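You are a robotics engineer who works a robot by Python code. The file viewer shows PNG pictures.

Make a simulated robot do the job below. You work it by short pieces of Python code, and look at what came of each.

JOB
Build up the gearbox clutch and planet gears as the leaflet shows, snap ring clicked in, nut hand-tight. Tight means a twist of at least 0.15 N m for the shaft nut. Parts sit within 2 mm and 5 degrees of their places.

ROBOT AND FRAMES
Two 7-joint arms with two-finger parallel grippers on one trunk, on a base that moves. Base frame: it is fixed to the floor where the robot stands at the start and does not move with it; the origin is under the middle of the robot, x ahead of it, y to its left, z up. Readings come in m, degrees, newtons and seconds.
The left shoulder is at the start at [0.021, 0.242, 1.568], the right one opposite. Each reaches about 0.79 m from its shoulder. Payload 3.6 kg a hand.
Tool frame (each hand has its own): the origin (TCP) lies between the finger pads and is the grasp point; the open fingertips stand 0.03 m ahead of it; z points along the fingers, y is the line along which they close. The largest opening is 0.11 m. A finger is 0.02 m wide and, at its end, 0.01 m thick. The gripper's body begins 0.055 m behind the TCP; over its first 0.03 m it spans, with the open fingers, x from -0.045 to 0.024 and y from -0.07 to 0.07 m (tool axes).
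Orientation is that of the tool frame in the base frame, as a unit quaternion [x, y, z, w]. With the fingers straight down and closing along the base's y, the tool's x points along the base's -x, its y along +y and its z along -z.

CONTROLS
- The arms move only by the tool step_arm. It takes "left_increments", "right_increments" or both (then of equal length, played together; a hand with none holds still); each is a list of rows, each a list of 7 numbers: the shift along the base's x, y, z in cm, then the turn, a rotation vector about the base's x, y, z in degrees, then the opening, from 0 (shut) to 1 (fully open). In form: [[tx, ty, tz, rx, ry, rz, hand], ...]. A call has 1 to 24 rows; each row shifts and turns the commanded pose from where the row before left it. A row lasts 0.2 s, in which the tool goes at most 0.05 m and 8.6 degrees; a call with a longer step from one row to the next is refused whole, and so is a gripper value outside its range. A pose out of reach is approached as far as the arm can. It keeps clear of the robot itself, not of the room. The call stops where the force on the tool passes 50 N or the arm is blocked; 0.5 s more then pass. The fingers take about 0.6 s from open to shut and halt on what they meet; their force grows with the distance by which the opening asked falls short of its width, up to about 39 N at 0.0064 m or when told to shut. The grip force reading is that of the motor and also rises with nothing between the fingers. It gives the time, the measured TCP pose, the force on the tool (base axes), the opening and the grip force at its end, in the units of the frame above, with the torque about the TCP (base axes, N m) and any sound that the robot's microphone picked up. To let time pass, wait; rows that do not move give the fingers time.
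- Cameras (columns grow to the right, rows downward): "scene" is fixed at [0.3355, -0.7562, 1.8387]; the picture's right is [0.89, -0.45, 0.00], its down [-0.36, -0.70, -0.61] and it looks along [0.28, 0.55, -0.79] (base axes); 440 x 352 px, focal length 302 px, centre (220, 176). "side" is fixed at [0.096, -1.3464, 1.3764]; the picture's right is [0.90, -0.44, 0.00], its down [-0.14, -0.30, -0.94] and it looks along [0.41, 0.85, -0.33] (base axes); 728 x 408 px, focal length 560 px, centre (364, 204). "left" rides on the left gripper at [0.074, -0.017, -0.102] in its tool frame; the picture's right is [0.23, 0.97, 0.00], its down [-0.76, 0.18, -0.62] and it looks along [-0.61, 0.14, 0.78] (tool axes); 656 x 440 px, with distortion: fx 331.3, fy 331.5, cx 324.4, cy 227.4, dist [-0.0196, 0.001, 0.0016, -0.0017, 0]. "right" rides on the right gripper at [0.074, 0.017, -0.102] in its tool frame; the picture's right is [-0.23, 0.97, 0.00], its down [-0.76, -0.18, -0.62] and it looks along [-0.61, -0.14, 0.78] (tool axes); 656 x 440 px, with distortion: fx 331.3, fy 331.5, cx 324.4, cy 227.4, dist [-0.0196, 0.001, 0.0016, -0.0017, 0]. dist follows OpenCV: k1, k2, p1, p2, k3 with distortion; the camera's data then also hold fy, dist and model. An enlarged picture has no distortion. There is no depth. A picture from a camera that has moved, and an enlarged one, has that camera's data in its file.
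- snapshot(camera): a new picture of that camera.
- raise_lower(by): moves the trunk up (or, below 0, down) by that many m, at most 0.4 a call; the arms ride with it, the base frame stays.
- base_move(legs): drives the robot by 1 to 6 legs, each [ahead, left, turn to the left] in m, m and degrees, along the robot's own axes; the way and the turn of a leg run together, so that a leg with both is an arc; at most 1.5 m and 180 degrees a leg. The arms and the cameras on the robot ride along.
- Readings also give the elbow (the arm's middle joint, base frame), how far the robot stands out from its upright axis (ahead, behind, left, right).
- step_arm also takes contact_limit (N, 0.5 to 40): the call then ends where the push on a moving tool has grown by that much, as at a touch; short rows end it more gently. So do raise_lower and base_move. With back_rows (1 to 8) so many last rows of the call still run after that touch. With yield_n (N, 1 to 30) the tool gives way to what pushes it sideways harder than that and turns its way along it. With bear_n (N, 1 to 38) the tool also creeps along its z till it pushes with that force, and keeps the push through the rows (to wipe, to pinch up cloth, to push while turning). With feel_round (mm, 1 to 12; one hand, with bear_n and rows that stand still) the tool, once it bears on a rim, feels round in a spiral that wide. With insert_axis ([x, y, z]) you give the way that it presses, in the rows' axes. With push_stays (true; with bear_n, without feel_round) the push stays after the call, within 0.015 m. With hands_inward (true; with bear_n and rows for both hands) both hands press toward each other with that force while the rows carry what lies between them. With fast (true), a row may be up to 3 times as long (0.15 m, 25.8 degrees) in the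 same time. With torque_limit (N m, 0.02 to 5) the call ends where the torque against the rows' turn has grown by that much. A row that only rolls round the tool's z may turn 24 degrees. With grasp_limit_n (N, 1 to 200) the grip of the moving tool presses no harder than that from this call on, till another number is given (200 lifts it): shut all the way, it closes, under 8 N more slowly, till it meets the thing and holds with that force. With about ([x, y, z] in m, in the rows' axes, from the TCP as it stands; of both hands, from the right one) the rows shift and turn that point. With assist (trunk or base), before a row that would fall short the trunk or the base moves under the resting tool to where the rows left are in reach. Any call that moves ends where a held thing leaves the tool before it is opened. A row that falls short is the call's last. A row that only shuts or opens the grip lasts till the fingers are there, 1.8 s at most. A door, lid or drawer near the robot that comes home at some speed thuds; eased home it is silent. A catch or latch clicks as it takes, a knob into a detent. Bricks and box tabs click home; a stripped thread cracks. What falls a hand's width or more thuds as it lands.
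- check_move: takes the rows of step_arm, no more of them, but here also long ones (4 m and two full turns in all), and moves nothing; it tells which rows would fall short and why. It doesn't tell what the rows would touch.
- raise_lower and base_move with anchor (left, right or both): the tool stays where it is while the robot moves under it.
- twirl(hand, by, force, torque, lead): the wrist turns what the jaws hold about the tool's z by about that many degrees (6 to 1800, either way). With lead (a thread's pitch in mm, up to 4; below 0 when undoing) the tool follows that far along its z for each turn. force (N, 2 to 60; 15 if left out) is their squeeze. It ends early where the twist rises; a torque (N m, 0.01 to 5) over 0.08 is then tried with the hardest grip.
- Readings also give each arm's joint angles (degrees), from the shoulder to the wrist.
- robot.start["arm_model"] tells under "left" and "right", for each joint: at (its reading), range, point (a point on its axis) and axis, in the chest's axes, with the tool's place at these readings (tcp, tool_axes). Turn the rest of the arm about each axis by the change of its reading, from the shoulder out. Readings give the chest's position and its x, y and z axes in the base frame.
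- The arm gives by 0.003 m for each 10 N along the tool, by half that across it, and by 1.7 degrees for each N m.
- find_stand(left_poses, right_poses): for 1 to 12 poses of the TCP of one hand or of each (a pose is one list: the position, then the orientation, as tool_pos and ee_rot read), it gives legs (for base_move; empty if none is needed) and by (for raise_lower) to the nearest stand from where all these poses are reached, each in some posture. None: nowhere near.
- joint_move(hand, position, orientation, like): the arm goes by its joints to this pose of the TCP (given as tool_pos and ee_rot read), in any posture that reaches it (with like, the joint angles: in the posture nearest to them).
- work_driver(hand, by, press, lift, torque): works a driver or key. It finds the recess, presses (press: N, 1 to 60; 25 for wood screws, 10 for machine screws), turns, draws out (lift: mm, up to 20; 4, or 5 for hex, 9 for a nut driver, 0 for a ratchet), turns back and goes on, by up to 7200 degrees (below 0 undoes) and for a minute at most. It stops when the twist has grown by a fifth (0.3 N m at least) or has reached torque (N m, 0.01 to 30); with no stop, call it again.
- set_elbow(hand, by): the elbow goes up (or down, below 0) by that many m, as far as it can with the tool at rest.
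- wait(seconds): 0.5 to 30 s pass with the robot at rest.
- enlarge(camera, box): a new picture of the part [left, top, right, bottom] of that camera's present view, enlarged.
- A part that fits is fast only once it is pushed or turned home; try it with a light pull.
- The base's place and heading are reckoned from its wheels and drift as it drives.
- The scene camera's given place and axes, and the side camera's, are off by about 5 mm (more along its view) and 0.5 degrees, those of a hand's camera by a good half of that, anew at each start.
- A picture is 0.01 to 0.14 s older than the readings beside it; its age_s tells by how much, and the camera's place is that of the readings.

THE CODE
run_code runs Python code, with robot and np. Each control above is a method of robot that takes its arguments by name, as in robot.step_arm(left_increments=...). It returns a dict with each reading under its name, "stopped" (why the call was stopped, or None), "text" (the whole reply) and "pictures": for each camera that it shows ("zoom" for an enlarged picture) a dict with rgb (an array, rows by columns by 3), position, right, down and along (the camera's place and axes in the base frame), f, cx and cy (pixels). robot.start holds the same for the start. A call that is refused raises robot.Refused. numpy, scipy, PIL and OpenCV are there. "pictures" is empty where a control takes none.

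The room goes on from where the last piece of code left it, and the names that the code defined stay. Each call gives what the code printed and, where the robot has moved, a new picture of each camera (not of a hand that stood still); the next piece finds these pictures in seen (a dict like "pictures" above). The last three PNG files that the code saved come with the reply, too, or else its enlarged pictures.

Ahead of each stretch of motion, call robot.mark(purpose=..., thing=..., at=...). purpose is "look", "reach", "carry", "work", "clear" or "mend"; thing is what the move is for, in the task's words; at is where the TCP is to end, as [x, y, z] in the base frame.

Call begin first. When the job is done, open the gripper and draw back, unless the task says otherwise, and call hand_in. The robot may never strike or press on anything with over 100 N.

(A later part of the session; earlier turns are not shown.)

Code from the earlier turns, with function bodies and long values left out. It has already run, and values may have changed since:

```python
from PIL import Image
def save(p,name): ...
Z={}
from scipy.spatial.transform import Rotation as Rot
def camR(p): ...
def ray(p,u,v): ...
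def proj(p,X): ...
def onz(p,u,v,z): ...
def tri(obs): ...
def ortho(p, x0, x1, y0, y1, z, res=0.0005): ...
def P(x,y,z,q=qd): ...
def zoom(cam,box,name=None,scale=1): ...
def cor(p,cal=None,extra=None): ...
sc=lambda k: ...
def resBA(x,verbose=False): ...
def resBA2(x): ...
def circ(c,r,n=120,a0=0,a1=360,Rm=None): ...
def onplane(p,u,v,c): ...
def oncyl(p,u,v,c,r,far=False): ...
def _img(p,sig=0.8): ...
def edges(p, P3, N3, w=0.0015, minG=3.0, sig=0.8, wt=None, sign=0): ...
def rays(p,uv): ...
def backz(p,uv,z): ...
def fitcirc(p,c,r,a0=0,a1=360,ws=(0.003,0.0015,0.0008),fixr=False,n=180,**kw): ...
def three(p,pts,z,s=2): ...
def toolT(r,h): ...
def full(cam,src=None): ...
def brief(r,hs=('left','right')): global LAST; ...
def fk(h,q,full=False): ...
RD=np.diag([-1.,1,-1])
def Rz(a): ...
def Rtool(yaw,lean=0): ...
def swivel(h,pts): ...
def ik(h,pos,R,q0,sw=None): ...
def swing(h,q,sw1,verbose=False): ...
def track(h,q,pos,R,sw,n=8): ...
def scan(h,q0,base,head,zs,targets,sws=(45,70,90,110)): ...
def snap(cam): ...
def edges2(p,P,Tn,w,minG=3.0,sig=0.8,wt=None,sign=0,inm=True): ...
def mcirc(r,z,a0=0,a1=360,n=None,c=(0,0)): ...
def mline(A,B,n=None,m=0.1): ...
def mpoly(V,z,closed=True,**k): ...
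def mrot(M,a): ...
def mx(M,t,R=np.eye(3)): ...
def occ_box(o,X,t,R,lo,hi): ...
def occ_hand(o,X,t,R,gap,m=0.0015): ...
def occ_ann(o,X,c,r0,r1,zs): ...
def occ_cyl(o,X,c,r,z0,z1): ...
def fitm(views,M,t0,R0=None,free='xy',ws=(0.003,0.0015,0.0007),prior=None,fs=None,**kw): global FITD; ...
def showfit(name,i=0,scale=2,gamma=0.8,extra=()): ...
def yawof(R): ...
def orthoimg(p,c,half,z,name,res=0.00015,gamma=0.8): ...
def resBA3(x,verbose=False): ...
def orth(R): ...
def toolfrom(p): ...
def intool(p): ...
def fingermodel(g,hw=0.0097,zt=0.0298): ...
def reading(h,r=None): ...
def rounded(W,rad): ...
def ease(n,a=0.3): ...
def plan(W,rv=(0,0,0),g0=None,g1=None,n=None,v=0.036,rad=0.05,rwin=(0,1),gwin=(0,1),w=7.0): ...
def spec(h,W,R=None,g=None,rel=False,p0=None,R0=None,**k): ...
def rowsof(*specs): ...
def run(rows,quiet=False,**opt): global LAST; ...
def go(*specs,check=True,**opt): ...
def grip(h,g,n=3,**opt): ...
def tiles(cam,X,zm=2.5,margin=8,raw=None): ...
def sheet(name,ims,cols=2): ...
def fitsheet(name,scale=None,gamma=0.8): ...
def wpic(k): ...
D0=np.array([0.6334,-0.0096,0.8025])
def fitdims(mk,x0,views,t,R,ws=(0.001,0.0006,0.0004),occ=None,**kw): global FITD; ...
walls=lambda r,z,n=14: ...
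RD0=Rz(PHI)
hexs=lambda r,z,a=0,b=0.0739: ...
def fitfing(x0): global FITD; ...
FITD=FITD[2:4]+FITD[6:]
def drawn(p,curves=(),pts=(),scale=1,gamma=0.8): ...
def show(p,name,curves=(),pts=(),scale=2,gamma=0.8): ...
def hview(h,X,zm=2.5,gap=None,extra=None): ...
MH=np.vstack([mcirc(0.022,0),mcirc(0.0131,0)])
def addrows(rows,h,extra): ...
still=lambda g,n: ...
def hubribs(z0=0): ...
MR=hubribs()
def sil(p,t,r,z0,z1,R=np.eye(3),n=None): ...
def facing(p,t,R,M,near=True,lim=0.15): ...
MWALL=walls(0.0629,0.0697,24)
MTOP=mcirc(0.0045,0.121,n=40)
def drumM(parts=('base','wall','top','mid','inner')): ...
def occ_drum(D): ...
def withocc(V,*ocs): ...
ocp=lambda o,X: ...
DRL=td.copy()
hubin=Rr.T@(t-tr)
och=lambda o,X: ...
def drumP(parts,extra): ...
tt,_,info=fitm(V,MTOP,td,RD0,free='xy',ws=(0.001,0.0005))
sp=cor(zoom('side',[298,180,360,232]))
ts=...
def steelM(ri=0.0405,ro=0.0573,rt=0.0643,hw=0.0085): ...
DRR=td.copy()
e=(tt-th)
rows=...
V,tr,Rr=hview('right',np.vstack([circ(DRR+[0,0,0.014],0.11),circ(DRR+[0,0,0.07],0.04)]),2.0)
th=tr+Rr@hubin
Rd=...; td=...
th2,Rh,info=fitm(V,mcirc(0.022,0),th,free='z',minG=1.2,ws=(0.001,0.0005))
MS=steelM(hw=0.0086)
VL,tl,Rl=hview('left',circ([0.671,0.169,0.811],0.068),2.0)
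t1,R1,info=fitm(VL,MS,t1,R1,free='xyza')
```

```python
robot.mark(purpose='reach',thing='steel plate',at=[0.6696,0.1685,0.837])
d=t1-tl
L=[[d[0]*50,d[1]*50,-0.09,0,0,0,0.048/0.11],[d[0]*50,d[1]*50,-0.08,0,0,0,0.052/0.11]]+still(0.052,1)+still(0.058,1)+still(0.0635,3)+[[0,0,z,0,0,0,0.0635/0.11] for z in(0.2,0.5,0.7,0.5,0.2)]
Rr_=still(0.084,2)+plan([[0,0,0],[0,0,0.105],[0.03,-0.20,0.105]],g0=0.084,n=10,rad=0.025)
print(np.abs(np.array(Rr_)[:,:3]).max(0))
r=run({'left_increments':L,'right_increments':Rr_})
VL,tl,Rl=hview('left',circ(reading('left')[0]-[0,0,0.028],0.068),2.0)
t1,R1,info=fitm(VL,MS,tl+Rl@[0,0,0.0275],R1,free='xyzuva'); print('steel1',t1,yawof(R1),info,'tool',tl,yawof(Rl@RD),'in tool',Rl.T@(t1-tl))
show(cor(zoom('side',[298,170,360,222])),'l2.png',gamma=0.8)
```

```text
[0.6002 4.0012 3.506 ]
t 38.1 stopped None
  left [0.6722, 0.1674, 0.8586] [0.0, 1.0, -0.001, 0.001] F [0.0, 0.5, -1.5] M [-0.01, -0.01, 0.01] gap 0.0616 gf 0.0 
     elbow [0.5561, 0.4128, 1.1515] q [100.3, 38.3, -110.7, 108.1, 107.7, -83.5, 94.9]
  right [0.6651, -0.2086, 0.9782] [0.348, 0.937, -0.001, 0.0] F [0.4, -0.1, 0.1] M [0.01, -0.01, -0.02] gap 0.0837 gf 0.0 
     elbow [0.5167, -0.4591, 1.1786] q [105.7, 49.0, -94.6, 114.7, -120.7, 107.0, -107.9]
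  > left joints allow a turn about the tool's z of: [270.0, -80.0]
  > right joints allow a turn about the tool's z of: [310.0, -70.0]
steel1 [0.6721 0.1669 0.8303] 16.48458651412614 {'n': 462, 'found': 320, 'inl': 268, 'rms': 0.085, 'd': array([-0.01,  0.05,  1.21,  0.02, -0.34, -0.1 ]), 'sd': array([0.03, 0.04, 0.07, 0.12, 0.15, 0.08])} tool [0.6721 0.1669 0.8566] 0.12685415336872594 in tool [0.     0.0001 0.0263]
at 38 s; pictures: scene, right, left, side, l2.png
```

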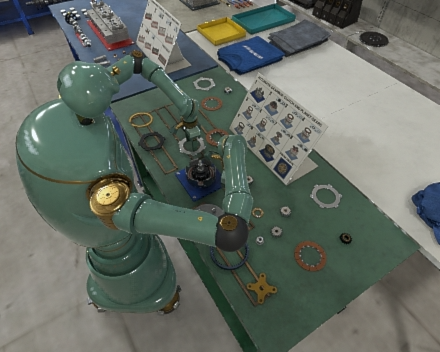

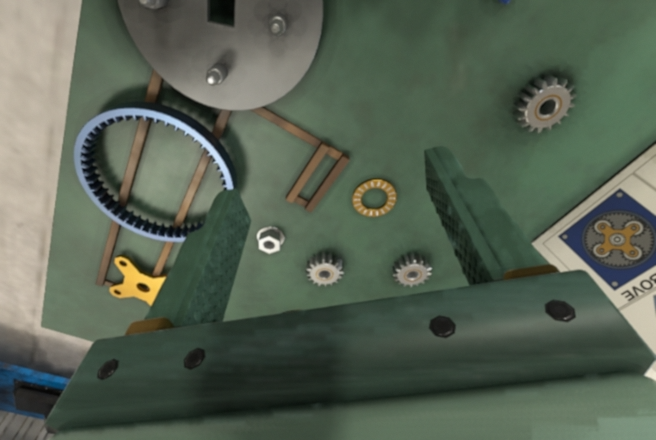

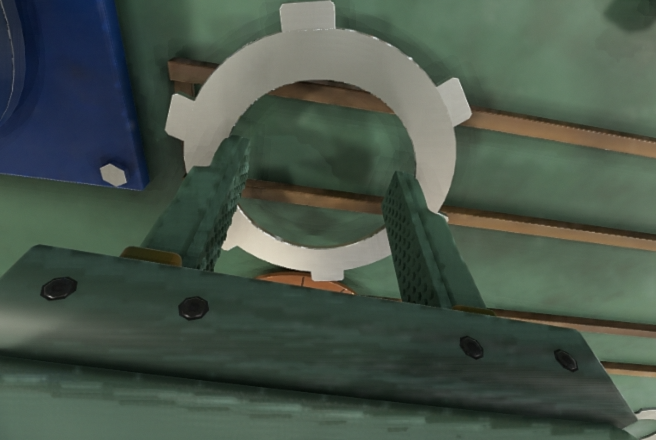

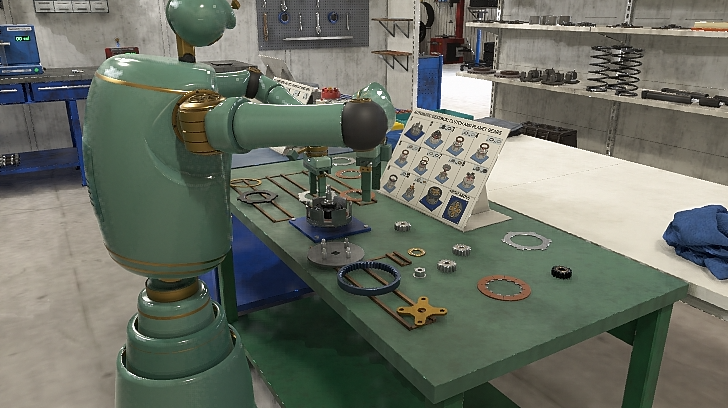

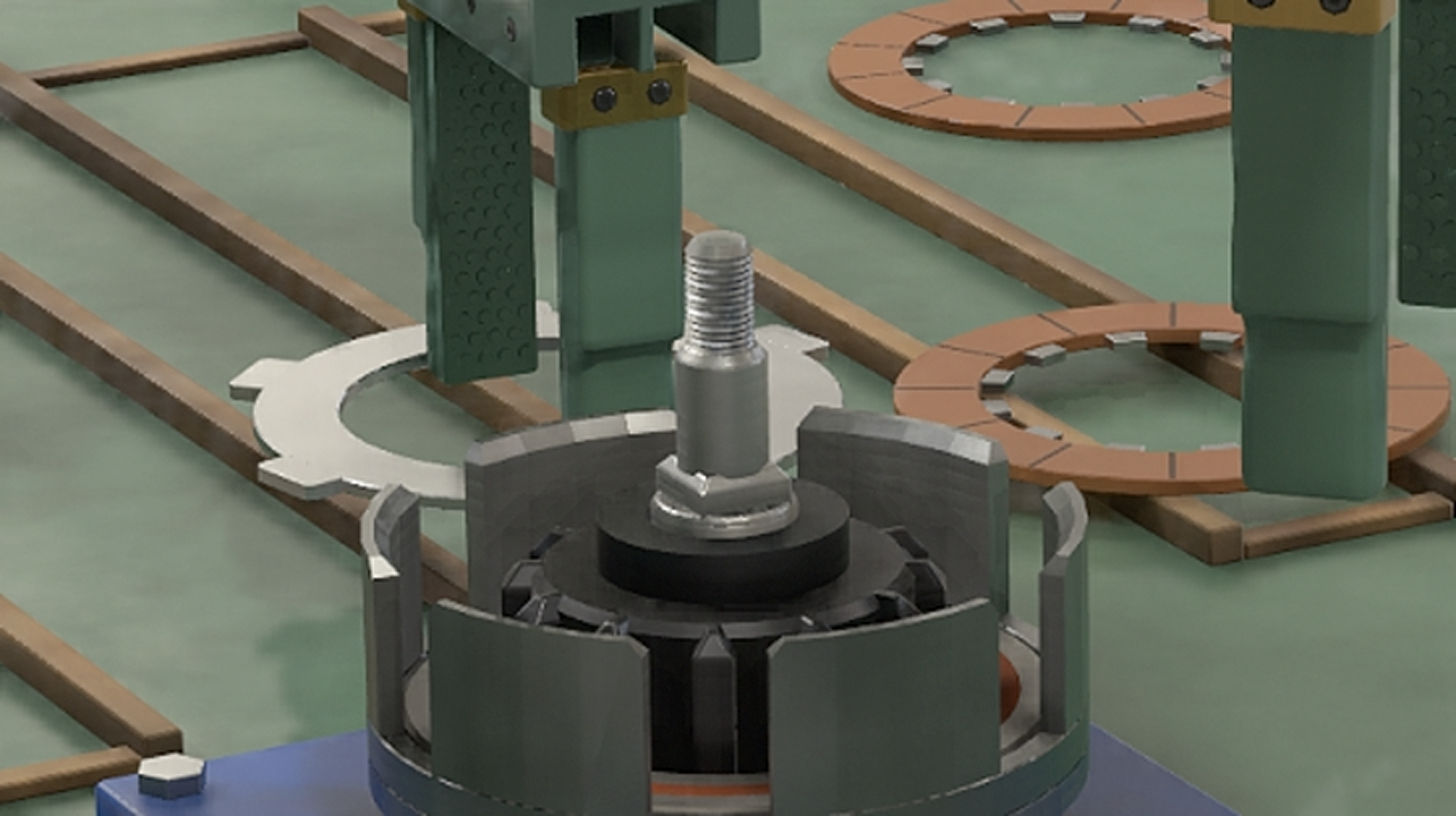

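```python
def tail(rows,n=1):
    for k,v in rows.items(): rows[k]=v+[[0,0,0,0,0,0,v[-1][6]]]*n
    return rows
def go(*specs,check=True,tl_=1,**opt):
    rows=tail(rowsof(*specs),tl_ if len(list(rowsof(*specs).values())[0])<24 else 0)
    if check:
        c=robot.check_move(**{k:[[float(a) for a in r] for r in v] for k,v in rows.items()})
        if 'short' in c['text']: print('CHECK:',c['text']); raise RuntimeError('would fall short')
    return run(rows,**opt)
def wrap(a,p): return (a+p/2)%p-p/2
inT=Rl.T@(t1-tl); rel=yawof(R1)-yawof(Rl@RD); yw=wrap(4.75-rel,60); print(yw)
tgt=DRL+[0,0,0.082]-Rtool(yw)@inT
robot.mark(purpose='carry',thing='steel plate',at=list(tgt))
r=go(spec('left',[[0.668,0.15,0.966],[tgt[0],tgt[1],0.966],tgt],R=Rtool(yw),rad=0.03,rwin=(0.1,0.8)))
def hubvis(p,t,R): return np.vstack([mcirc(0.022,0.070),drumM(('base','wall','top','mid'))(p,t,R)])
def over(h,M,inT,rel,D,rin,rout,thick,dm=hubvis,zm=2.2,pic='l1.png',minG=3.0,free='xyzuva'):
    t,R=reading(h)
    V,t,R=hview(h,np.vstack([circ(D+[0,0,0.07],0.085),circ(t+R@inT,rout+0.004)]),zm)
    tp,Rp,info=fitm(V,M,t+R@inT,R@RD@Rz(rel),free=free,ws=(0.0015,0.0007),minG=minG); print('part',tp,'yaw %.2f'%yawof(Rp),'tilt',np.degrees(Rp[:2,2]).round(2),info,'in tool',R.T@(tp-t)); F1=list(FITD)
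    ocp=lambda o,X:occ_ann(o,X,tp,rin-0.001,rout+0.001,[tp[2],tp[2]-thick])
    td,Rd,info=fitm(withocc(V,ocp,occ_drum(D)),dm,D,RD0,free='xyza',ws=(0.004,0.002,0.001,0.0006),minG=2.0); print('drum',td,'yaw %.2f'%yawof(Rd),info)
    globals()['FITD']=[(p,np.vstack([a,b]),np.vstack([m,n])) for (p,a,m),(q,b,n) in zip(F1,FITD)]
    if pic: fitsheet(pic,gamma=0.7)
    print('part - drum',((tp-td)*1000).round(2),'yaw diff %.2f'%(yawof(Rp)-yawof(Rd)))
    return tp,Rp,td,Rd,V,t,R
tp,Rp,td,Rd,V,t,R=over('left',MS,inT,rel,DRL,0.0405,0.0575,0.002)
```

```text
-11.607732360757414
t 41.0 stopped None
  left [0.6347, -0.0086, 0.9062] [0.101, 0.995, 0.0, -0.002] F [0.7, 0.3, -1.6] M [-0.02, 0.01, 0.01] gap 0.0616 gf 0.1 
     elbow [0.6055, 0.268, 1.1843] q [106.4, 9.8, -107.7, 101.0, 118.5, -86.2, 103.2]
  > left joints allow a turn about the tool's z of: [310.0, -110.0]
part [ 0.6349 -0.0086  0.8814] yaw 4.83 tilt [-0.18 -0.  ] {'n': 928, 'found': 236, 'inl': 211, 'rms': 0.092, 'd': array([-0.01, -0.02,  0.04, -0.  , -0.24, -0.04]), 'sd': array([0.03, 0.04, 0.09, 0.15, 0.15, 0.09])} in tool [0.     0.     0.0263]
drum [ 0.6358 -0.0099  0.8004] yaw 5.12 {'n': 1436, 'found': 264, 'inl': 201, 'rms': 0.153, 'd': array([ 0.59, -1.37,  1.18,  0.  ,  0.  ,  0.37]), 'sd': array([0.05, 0.04, 0.1 , 0.11])}
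part - drum [-0.9   1.3  80.98] yaw diff -0.29
at 41 s; pictures: scene, left, side, l1.png
```

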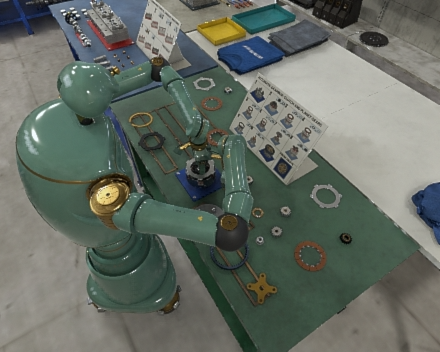

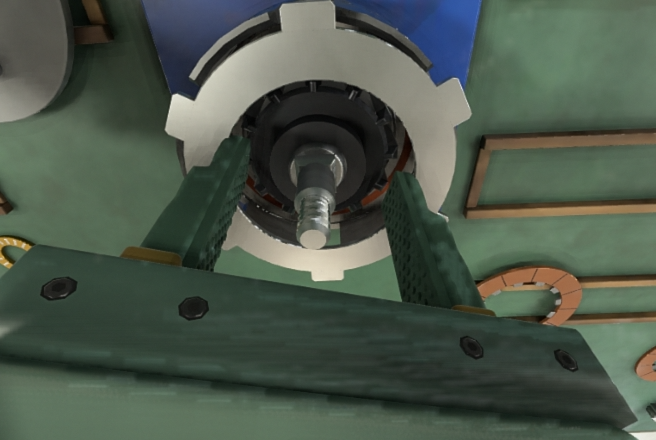

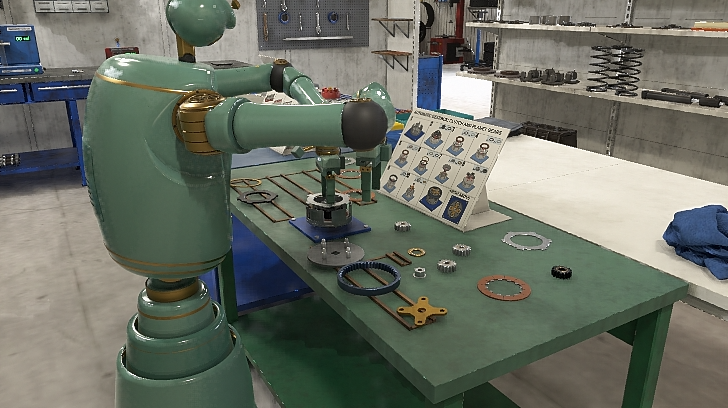

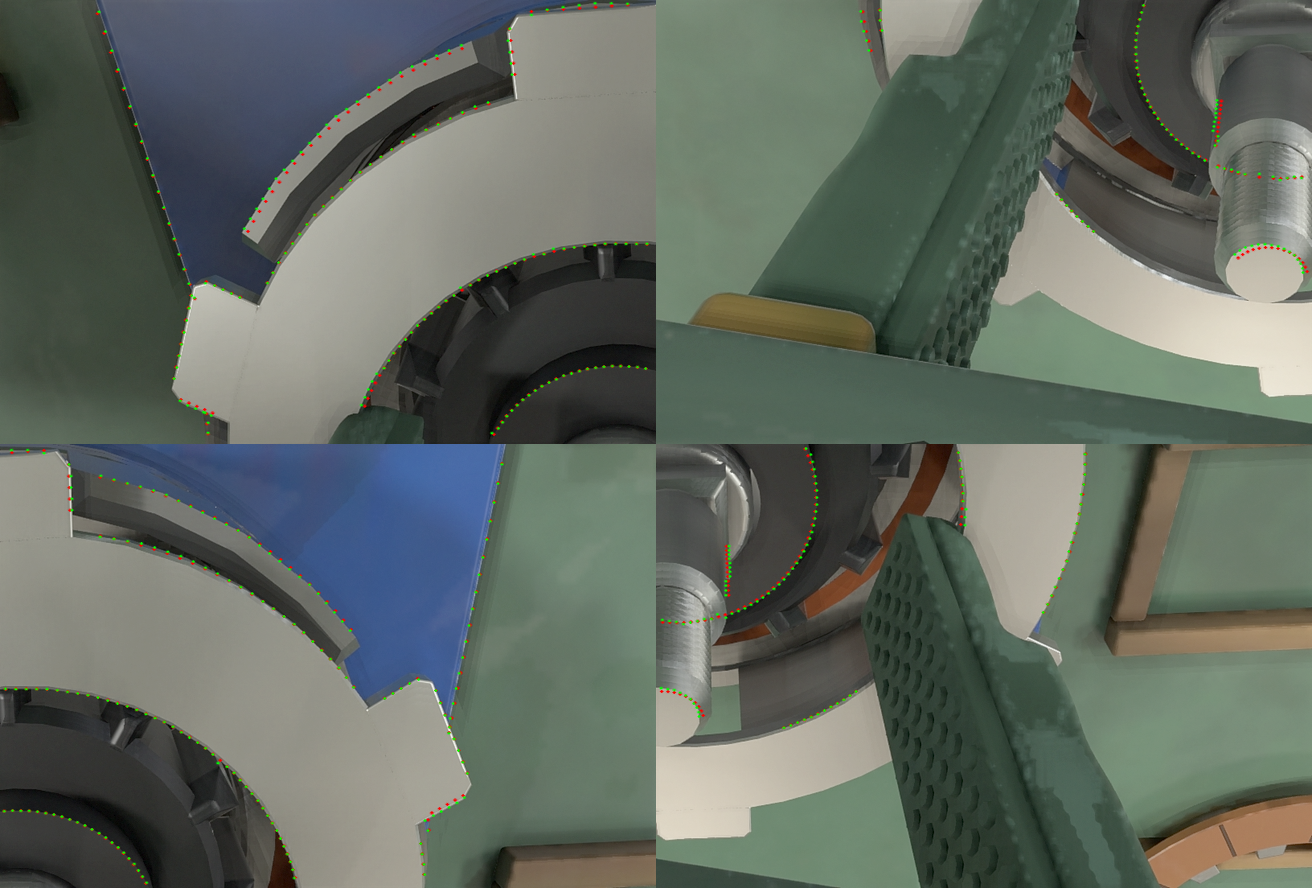

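```python
e=td-tp
robot.mark(purpose='carry',thing='steel plate',at=list(t+[e[0],e[1],-0.0143]))
r=run(rowsof(spec('left',[[e[0]*0.85,e[1]*0.9,-0.004],[e[0]*0.85,e[1]*0.9,-0.0143]],rel=True,n=5,rad=0.003)),contact_limit=3)
if r['stopped'] is None:
    robot.mark(purpose='clear',thing='steel plate',at=list(reading('left')[0]))
    r=grip('left',0.054,3)
    V,tl,Rl=hview('left',circ(td+[0,0,0.05],0.075),2.0)
    td2,Rd,info=fitm(withocc(V,occ_drum(td)),drumM(('base','wall','mid','inner')),td,RD0,free='xyza'); print('drum',td2,yawof(Rd),info)
    tp,Rp,info=fitm(V,MS,td2+[0,0,0.040],RD0,free='xyzuva',ws=(0.002,0.001,0.0005)); print('steel',(tp-td2)*1000,info)
    fitsheet('l1.png')
zoom('side',[298,180,360,232],'l2.png',2);
```

```text
t 42.8 stopped stopped in row 5 (left hand): the force on the tool changed by as much as was asked; the commanded pose now lies on the row's line, as far along as the tool got
  left [0.6356, -0.0098, 0.8944] [0.102, 0.995, -0.001, 0.0] F [1.4, -1.1, -2.5] M [-0.04, -0.01, -0.02] gap 0.0616 gf 0.1 
     elbow [0.605, 0.2639, 1.1749] q [104.7, 9.5, -108.4, 100.4, 116.2, -85.1, 103.0]
  > left joints allow a turn about the tool's z of: [310.0, -110.0]
  > stopped in row 5 (left hand): the force on the tool changed by as much as was asked; the commanded pose now lies on the row's line, as far along as the tool got
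at 43 s; pictures: scene, left, side, l2.png
```

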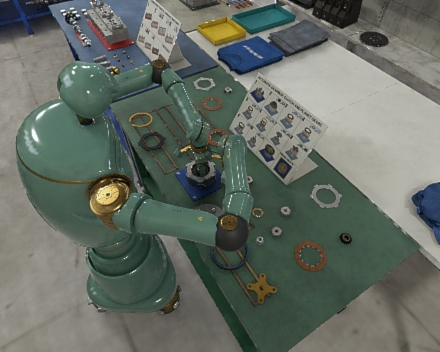

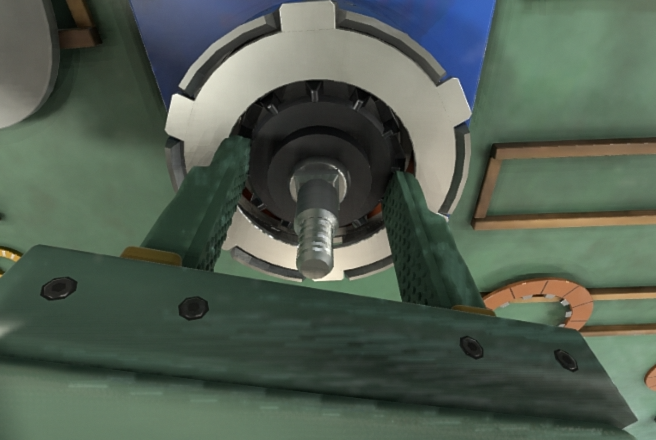

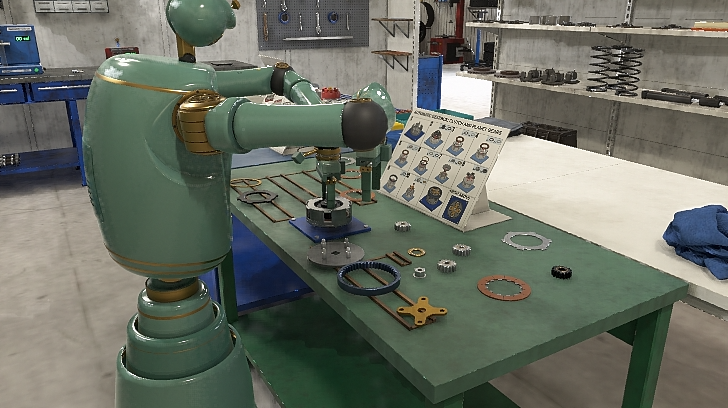

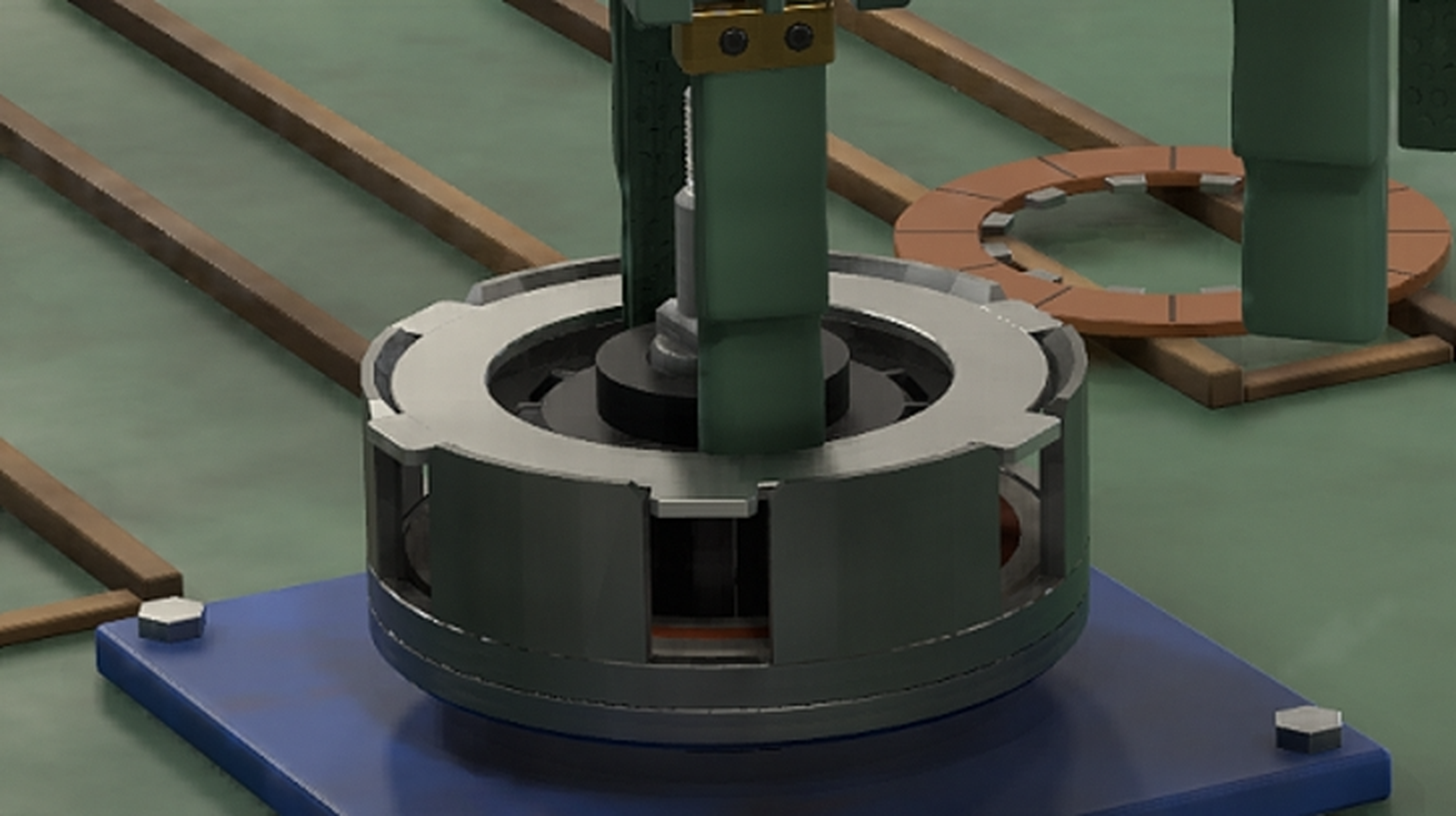

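```python
def sidecheck(M,rel_t,R,box=[298,180,360,232],free='xz',pic=None,**k):
    sp=cor(zoom('side',box)); ts,Rs,info=fitm([(sp,None)],M,D0+rel_t,R,free=free,ws=(0.0015,0.0008,0.0005),**k)
    print('side',((ts-D0)*1000).round(2),'yaw %.2f'%yawof(Rs),info)
    if pic: showfit(pic)
    return ts-D0
tp,Rp,td,Rd,V,t,R=over('left',MS,inT,rel,DRL,0.0405,0.0575,0.002,dm=drumM(('base','wall','top','mid')))
sidecheck(MS,tp-td,RD0,free='xza')
```

```text
part [ 0.6351 -0.0091  0.8671] yaw 4.80 tilt [-0.43  0.04] {'n': 924, 'found': 235, 'inl': 167, 'rms': 0.129, 'd': array([ 0.03, -0.08, -0.15,  0.03, -0.45, -0.04]), 'sd': array([0.04, 0.05, 0.1 , 0.17, 0.18, 0.1 ])} in tool [-0.     -0.      0.0264]
drum [ 0.6354 -0.0098  0.8003] yaw 4.48 {'n': 988, 'found': 142, 'inl': 142, 'rms': 0.089, 'd': array([ 0.21, -1.24,  1.08,  0.  ,  0.  , -0.27]), 'sd': array([0.04, 0.04, 0.08, 0.08])}
part - drum [-0.28  0.7  66.86] yaw diff 0.32
side [-0.62  0.7  67.31] yaw 4.77 {'n': 452, 'found': 362, 'inl': 282, 'rms': 0.141, 'd': array([-0.34,  0.  ,  0.45,  0.  ,  0.  ,  0.02]), 'sd': array([0.05, 0.02, 0.09])}
at 43 s; pictures: l1.png
```

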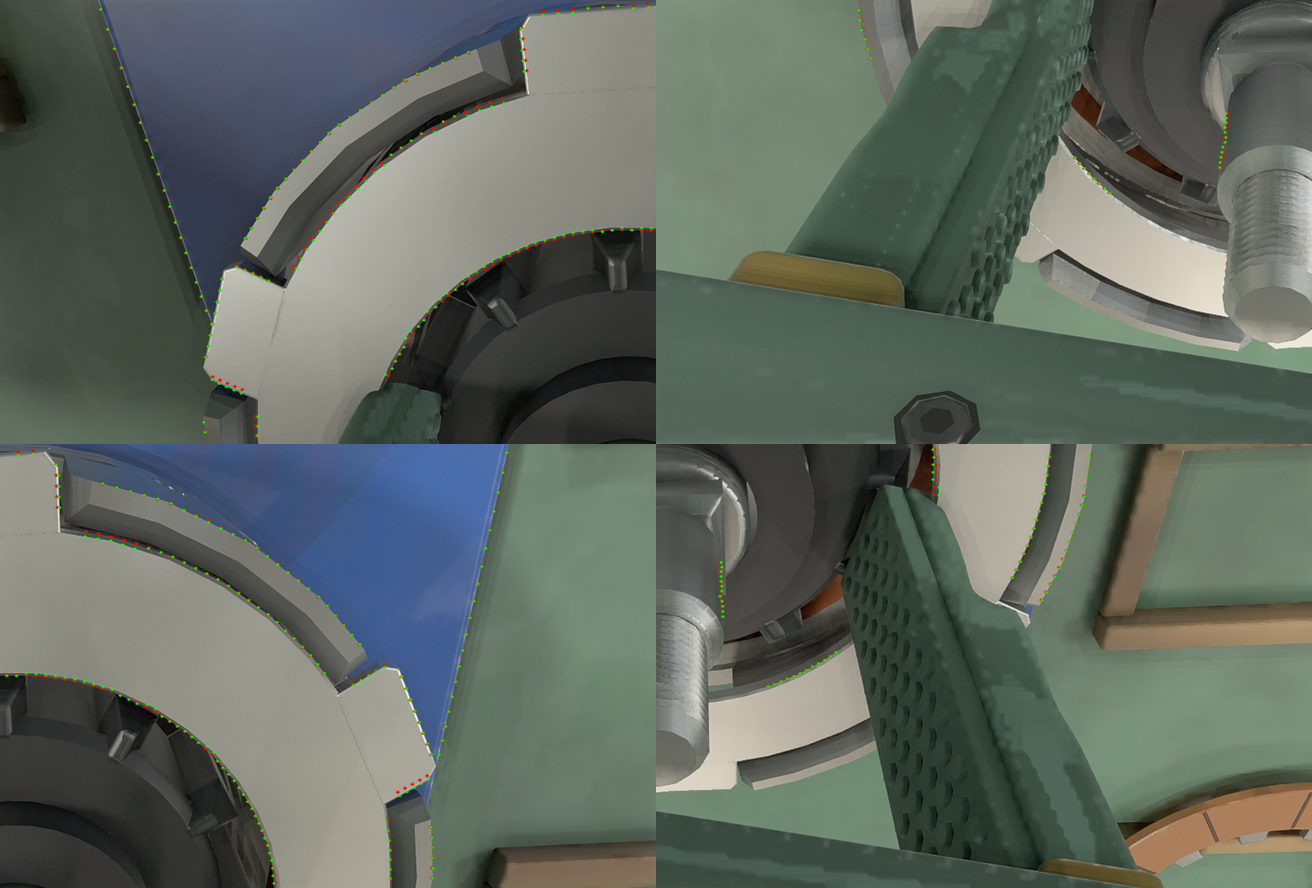

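```python
robot.mark(purpose='clear',thing='steel plate',at=list(reading('left')[0]))
r=grip('left',0.054,3)
def seated(h,M,z,D,R0,free='xyzuva',pic='l1.png',ws=(0.002,0.001,0.0005),**k):
    V,t,R=hview(h,circ(D+[0,0,0.05],0.075),2.0)
    td2,Rd,info=fitm(withocc(V,occ_drum(D)),drumM(('base','wall','mid','inner')),D,RD0,free='xyza'); print('drum',td2,yawof(Rd),info)
    wall=lambda o,X:occ_ann(o,X,td2,0.0575,0.064,td2[2]+np.arange(0.046,0.071,0.002))|occ_cyl(o,X,td2,0.036,td2[2]+0.04,td2[2]+0.062)|occ_cyl(o,X,td2,0.023,td2[2]+0.06,td2[2]+0.07)|occ_cyl(o,X,td2,0.01,td2[2]+0.07,td2[2]+0.121)
    tp,Rp,info=fitm(withocc(V,wall),M,td2+[0,0,z],R0,free=free,ws=ws,**k); print('part - drum',((tp-td2)*1000).round(2),'yaw %.2f'%(yawof(Rp)-yawof(Rd)),info)
    if pic: fitsheet(pic,gamma=0.7)
    return td2,tp,Rp,V
seated('left',MS,0.0405,td,RD0)
zoom('side',[298,180,360,232],'l2.png',2);
```

```text
t 43.8 stopped None
  left [0.6355, -0.0095, 0.894] [0.102, 0.995, -0.002, 0.0] F [-0.1, 0.5, 0.2] M [0.04, 0.01, -0.04] gap 0.0544 gf 0.1 
     elbow [0.605, 0.2639, 1.1749] q [104.8, 9.5, -108.4, 100.4, 116.4, -85.1, 102.9]
  > left joints allow a turn about the tool's z of: [310.0, -110.0]
drum [ 0.6357 -0.0107  0.7998] 4.3732719045222925 {'n': 1260, 'found': 206, 'inl': 194, 'rms': 0.127, 'd': array([ 0.31, -0.9 , -0.52,  0.  ,  0.  , -0.38]), 'sd': array([0.04, 0.04, 0.09, 0.11])}
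part - drum [-0.27  0.28 39.72] yaw 0.38 {'n': 704, 'found': 173, 'inl': 159, 'rms': 0.097, 'd': array([-0.27,  0.28, -0.78,  0.23, -0.61,  0.01]), 'sd': array([0.04, 0.05, 0.13, 0.15, 0.14, 0.27])}
at 44 s; pictures: scene, left, side, l1.png, l2.png
```

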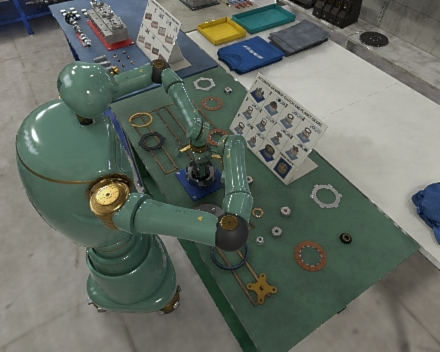

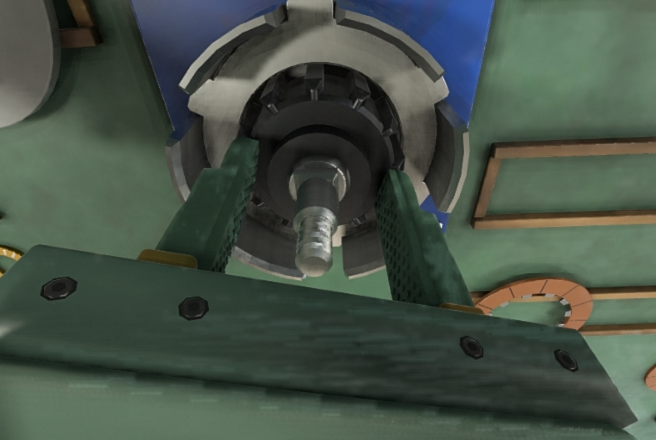

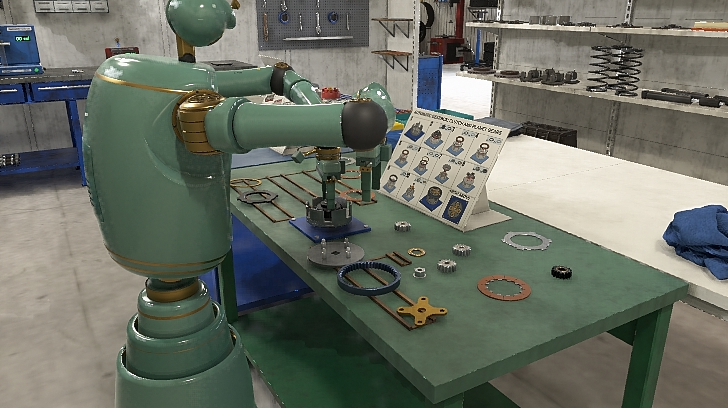

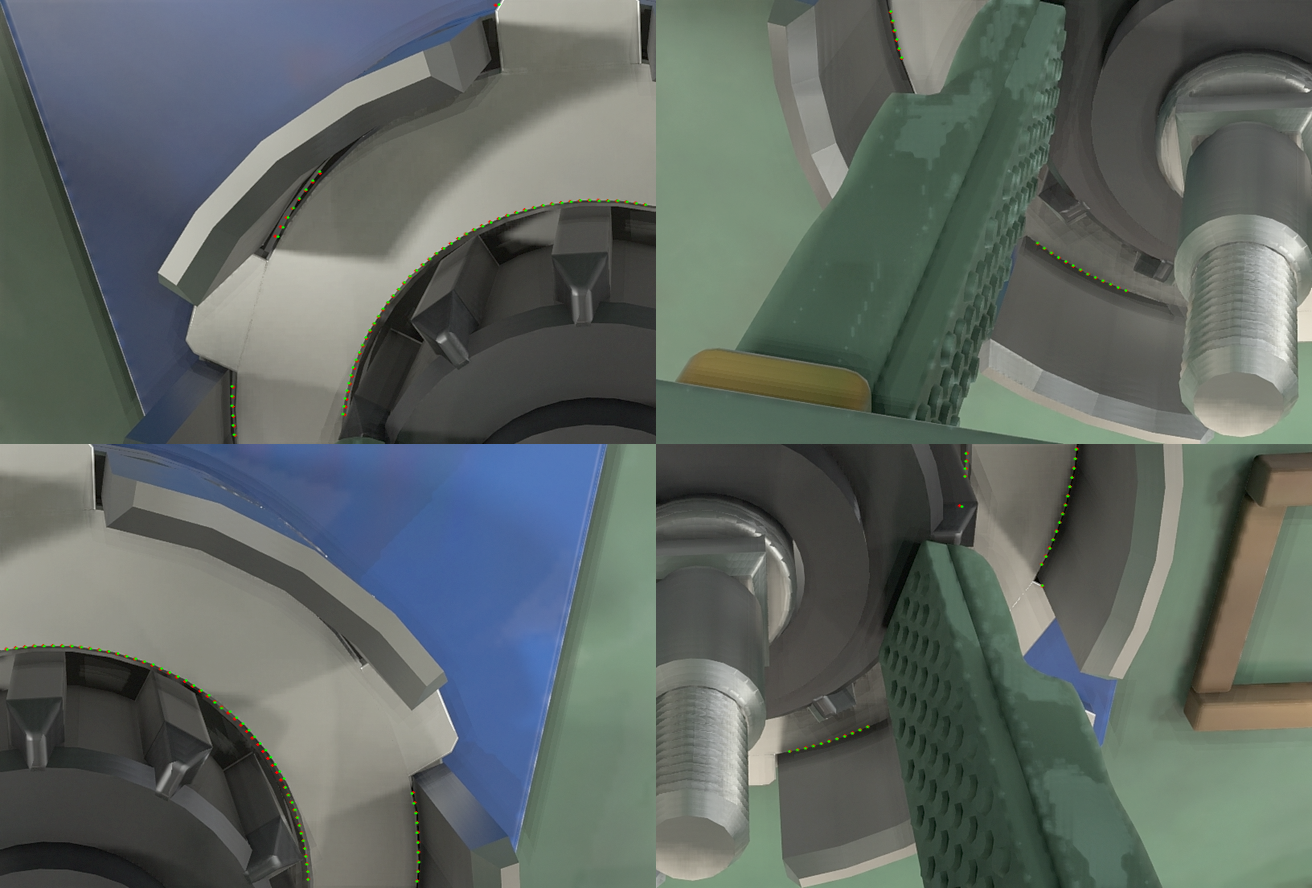

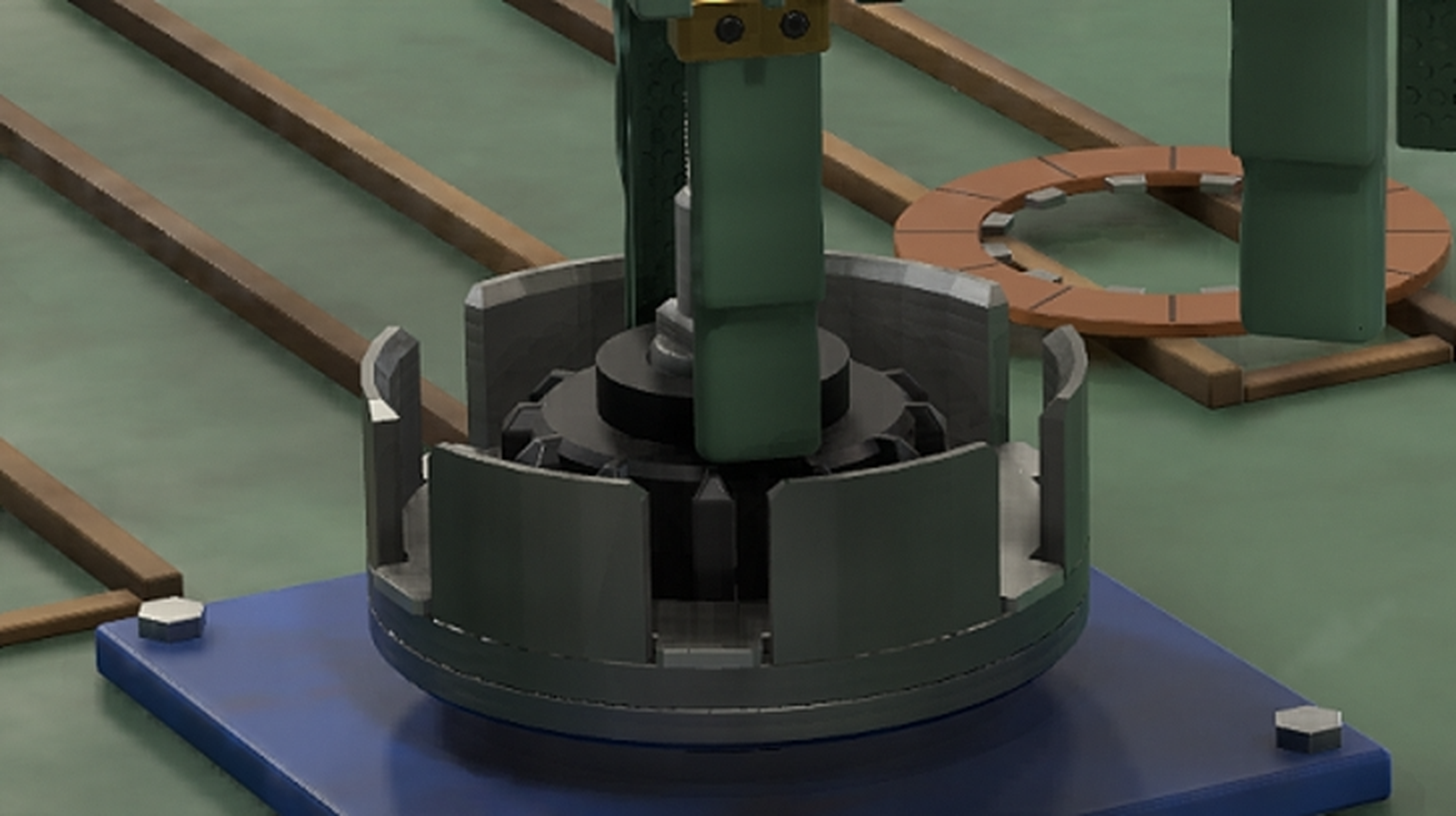

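```python
DRL=np.array([0.6354,-0.0096,0.7998])
l6=cor(Z['l6'])
c,r_=three(l6,[(424,690),(759,700),(595,555),(595,838)],0.8105); print(c,r_)
X=backz(l6,np.array([(612,580),(685,607),(727,666),(730,725),(700,779),(643,812),(574,818),(508,795),(461,750),(448,689),(473,629),(532,590)])/2,0.8105)
an=np.degrees(np.arctan2(X[:,1]-c[1],X[:,0]-c[0])); print(an%30)
Image.fromarray(orthoimg(l6,c,0.062,0.8105,None,res=0.00013)).save('l1.png')
def fricM(ro=0.0562,ri=0.0392,rt=0.0352,hw=0.0040,zt=-0.0005):
    # angle 0 is a gap between teeth (a line on the lining)
    tooth=np.vstack([mline([rt,-hw,zt],[rt,hw,zt],n=5,m=0.2),mline([rt,hw,zt],[ri,hw,zt],n=3,m=0.25),mline([rt,-hw,zt],[ri,-hw,zt],n=3,m=0.25)])
    return np.vstack([mcirc(ro,0,n=240),mcirc(ri,0,n=160)]+[mrot(tooth,15+30*k) for k in range(12)])
a0=np.median(an%30)
tf,Rf,info=fitm([(l6,None)],fricM(),c,Rz(a0),free='xya',ws=(0.001,0.0006)); print(tf,yawof(Rf),info)
print(fitdims(lambda x:fricM(*x),[0.0562,0.0392,0.0352,0.004,-0.0005],[(l6,None)],tf,Rf))
```

```text
[0.8125 0.1811 0.8105] 0.05689505281487425
[4.4385 4.5422 2.8838 4.0267 3.8573 4.1651 4.5672 4.4404 5.0538 5.0226 4.7028 5.2942]
[0.8127 0.181  0.8105] 4.619171878221563 {'n': 532, 'found': 510, 'inl': 236, 'rms': 0.16, 'd': array([ 0.22, -0.08,  0.  ,  0.  ,  0.  ,  0.13]), 'sd': array([0.04, 0.03, 0.07])}
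(array([ 0.0567,  0.0392,  0.0343,  0.004 , -0.0003]), 521, 445, 0.126)
at 44 s; pictures: l1.png
```

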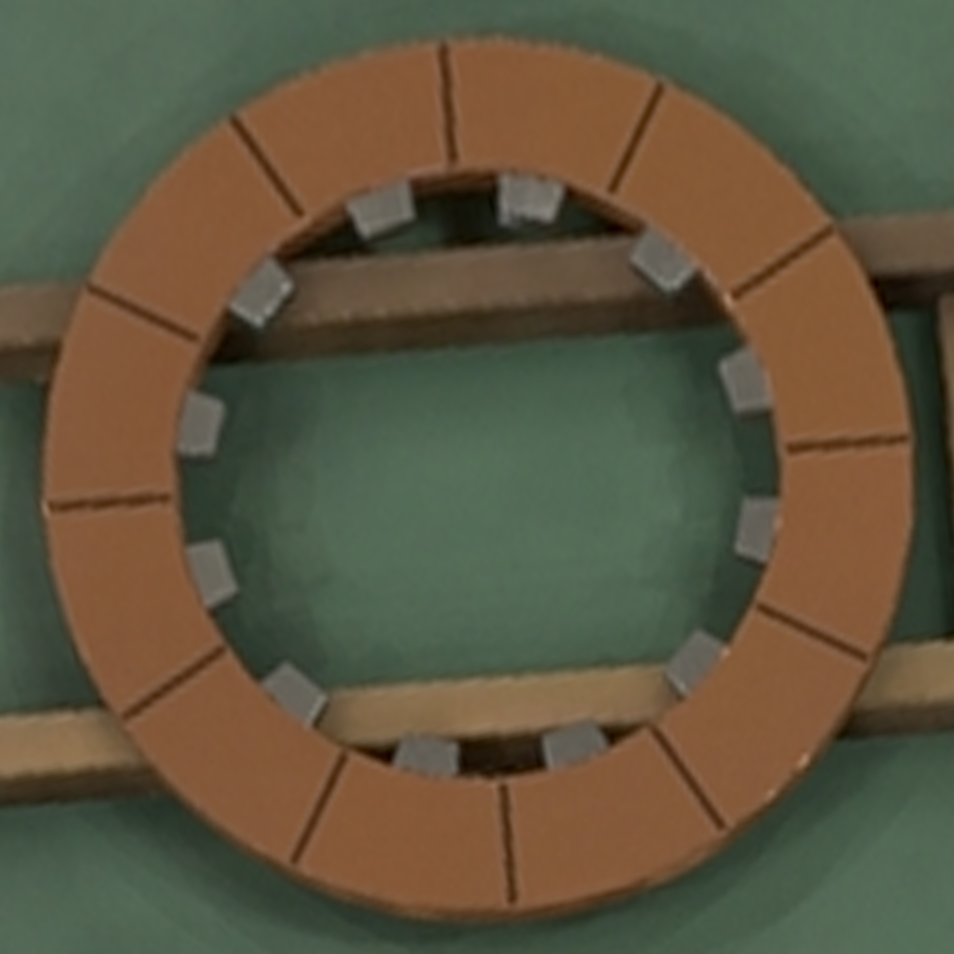

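```python
def fricM(ro=0.0565,ri=0.0392,rt=0.0342,hw=0.0032,hr=0.0043,zt=-0.0003):
    tooth=np.vstack([mline([rt,-hw,zt],[rt,hw,zt],n=5,m=0.2),mline([rt,hw,zt],[ri,hr,zt],n=3,m=0.25),mline([rt,-hw,zt],[ri,-hr,zt],n=3,m=0.25)])
    return np.vstack([mcirc(ro,0,n=240),mcirc(ri,0,n=160)]+[mrot(tooth,15+30*k) for k in range(12)])
robot.mark(purpose='reach',thing='friction plate',at=[0.811,0.181,0.868])
t=reading('left')[0]
r=go(spec('left',[[t[0],t[1],0.966],[0.811,0.181,0.955],[0.811,0.181,0.868]],R=Rtool(4.6),g=0.038,rad=0.03,gwin=(0.35,0.9),rwin=(0.2,0.9)))
VL,tl,Rl=hview('left',circ([0.811,0.181,0.81],0.06),2.0)
tf,Rf,info=fitm(VL,fricM(),[0.811,0.181,0.810],Rz(4.6),free='xyza'); print('fric1',tf,yawof(Rf),info,'tool',tl,yawof(Rl@RD),'in tool',Rl.T@(tf-tl))
print(fitdims(lambda x:fricM(*x),[0.0565,0.0392,0.0342,0.0032,0.0043,-0.0003],VL,tf,Rf)); fitsheet('l3.png')
```

```text
t 47.3 stopped None
  left [0.8115, 0.1831, 0.8662] [-0.039, 0.999, -0.001, 0.0] F [0.4, -0.1, -0.1] M [0.0, -0.04, 0.01] gap 0.0382 gf 0.1 
     elbow [0.5871, 0.3481, 1.1364] q [97.2, 25.1, -105.0, 67.7, 119.7, -88.1, 72.7]
  > left joints allow a turn about the tool's z of: [250.0, -120.0]
fric1 [0.8106 0.1806 0.8107] 4.472954018297217 {'n': 822, 'found': 545, 'inl': 513, 'rms': 0.126, 'd': array([-0.42, -0.37,  0.72,  0.  ,  0.  , -0.13]), 'sd': array([0.03, 0.02, 0.06, 0.06])} tool [0.8113 0.1836 0.8662] 4.517847874768373 in tool [ 0.0011 -0.0028  0.0555]
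(array([ 0.0565,  0.0392,  0.0344,  0.0034,  0.0043, -0.0003]), 530, 519, 0.055)
at 47 s; pictures: scene, left, side, l3.png
```

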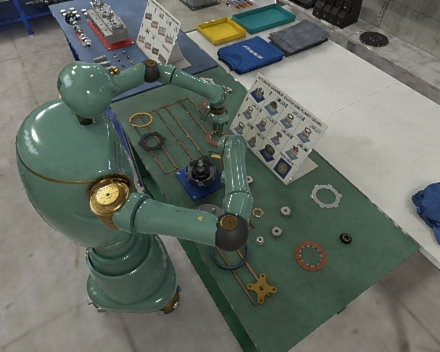

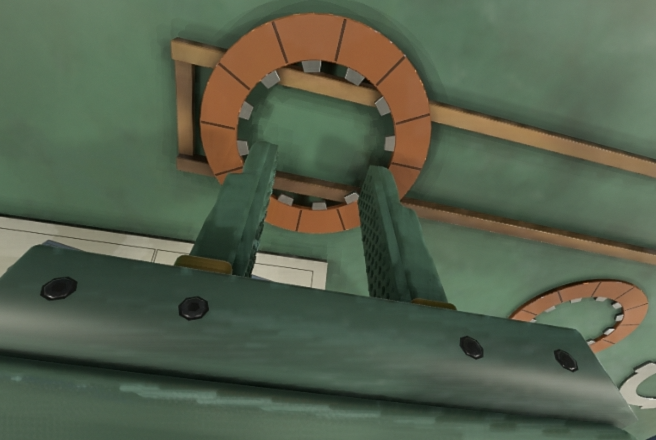

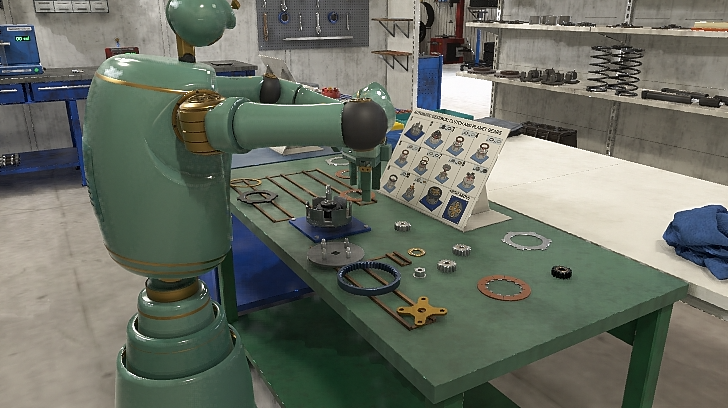

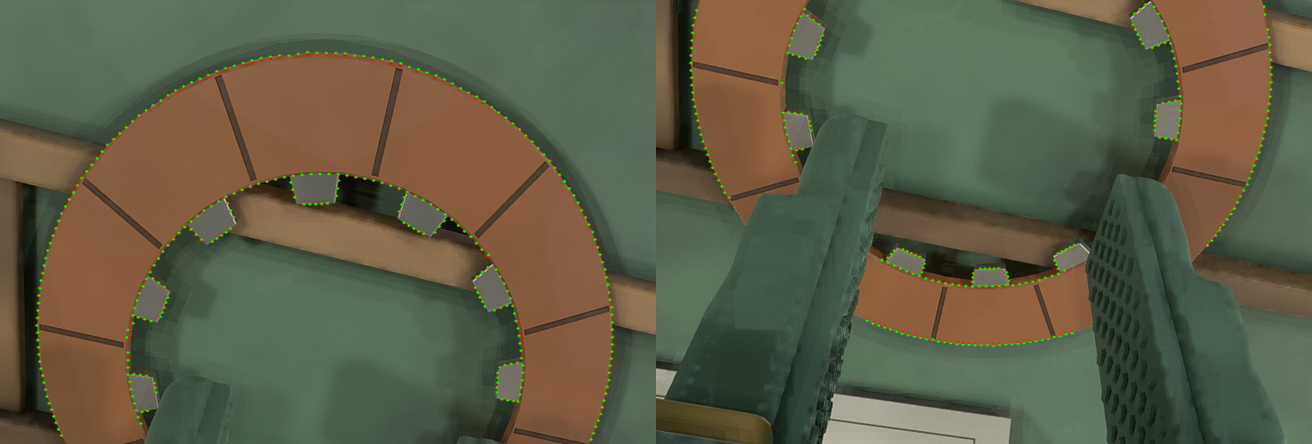

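```python
MF=fricM(rt=0.0344,hw=0.0034)
def lift(g,h=0.02): return [[0,0,h*100*f,0,0,0,g/0.11] for f in(0.1,0.25,0.33,0.24,0.08)]
d=tf-tl
robot.mark(purpose='reach',thing='friction plate',at=[tf[0],tf[1],tf[2]+0.026])
rows=rowsof(spec('left',[[d[0]*0.9,d[1]*0.9,-0.015],[d[0]*0.9,d[1]*0.9,d[2]+0.0258]],rel=True,n=4,rad=0.01))
addrows(rows,'left',still(0.038,1)+still(0.045,1)+still(0.0508,3)+lift(0.0508))
r=run(rows)
VL,tl,Rl=hview('left',circ(reading('left')[0]-[0,0,0.026],0.06),2.0)
tf,Rf,info=fitm(VL,MF,tl+Rl@[0,0,0.026],Rf,free='xyzuva'); print('fric1',tf,yawof(Rf),info,'tool',tl,yawof(Rl@RD),'in tool',Rl.T@(tf-tl)); fitsheet('l3.png')
```

```text
t 51.0 stopped None
  left [0.8105, 0.1763, 0.8571] [-0.039, 0.999, -0.001, -0.001] F [-0.1, -0.8, -0.7] M [-0.01, 0.02, -0.03] gap 0.0473 gf 0.1 
     elbow [0.5879, 0.3446, 1.1285] q [95.9, 24.5, -104.6, 67.1, 118.6, -87.5, 72.8]
  > left joints allow a turn about the tool's z of: [250.0, -120.0]
fric1 [0.8111 0.1788 0.8297] 4.48547718095642 {'n': 558, 'found': 388, 'inl': 363, 'rms': 0.099, 'd': array([ 0.05, -0.14,  0.08,  0.14, -0.36,  0.01]), 'sd': array([0.03, 0.03, 0.07, 0.11, 0.17, 0.08])} tool [0.8111 0.1789 0.8556] 4.677323538438079 in tool [-0.     -0.0001  0.0259]
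at 51 s; pictures: scene, left, side, l3.png
```

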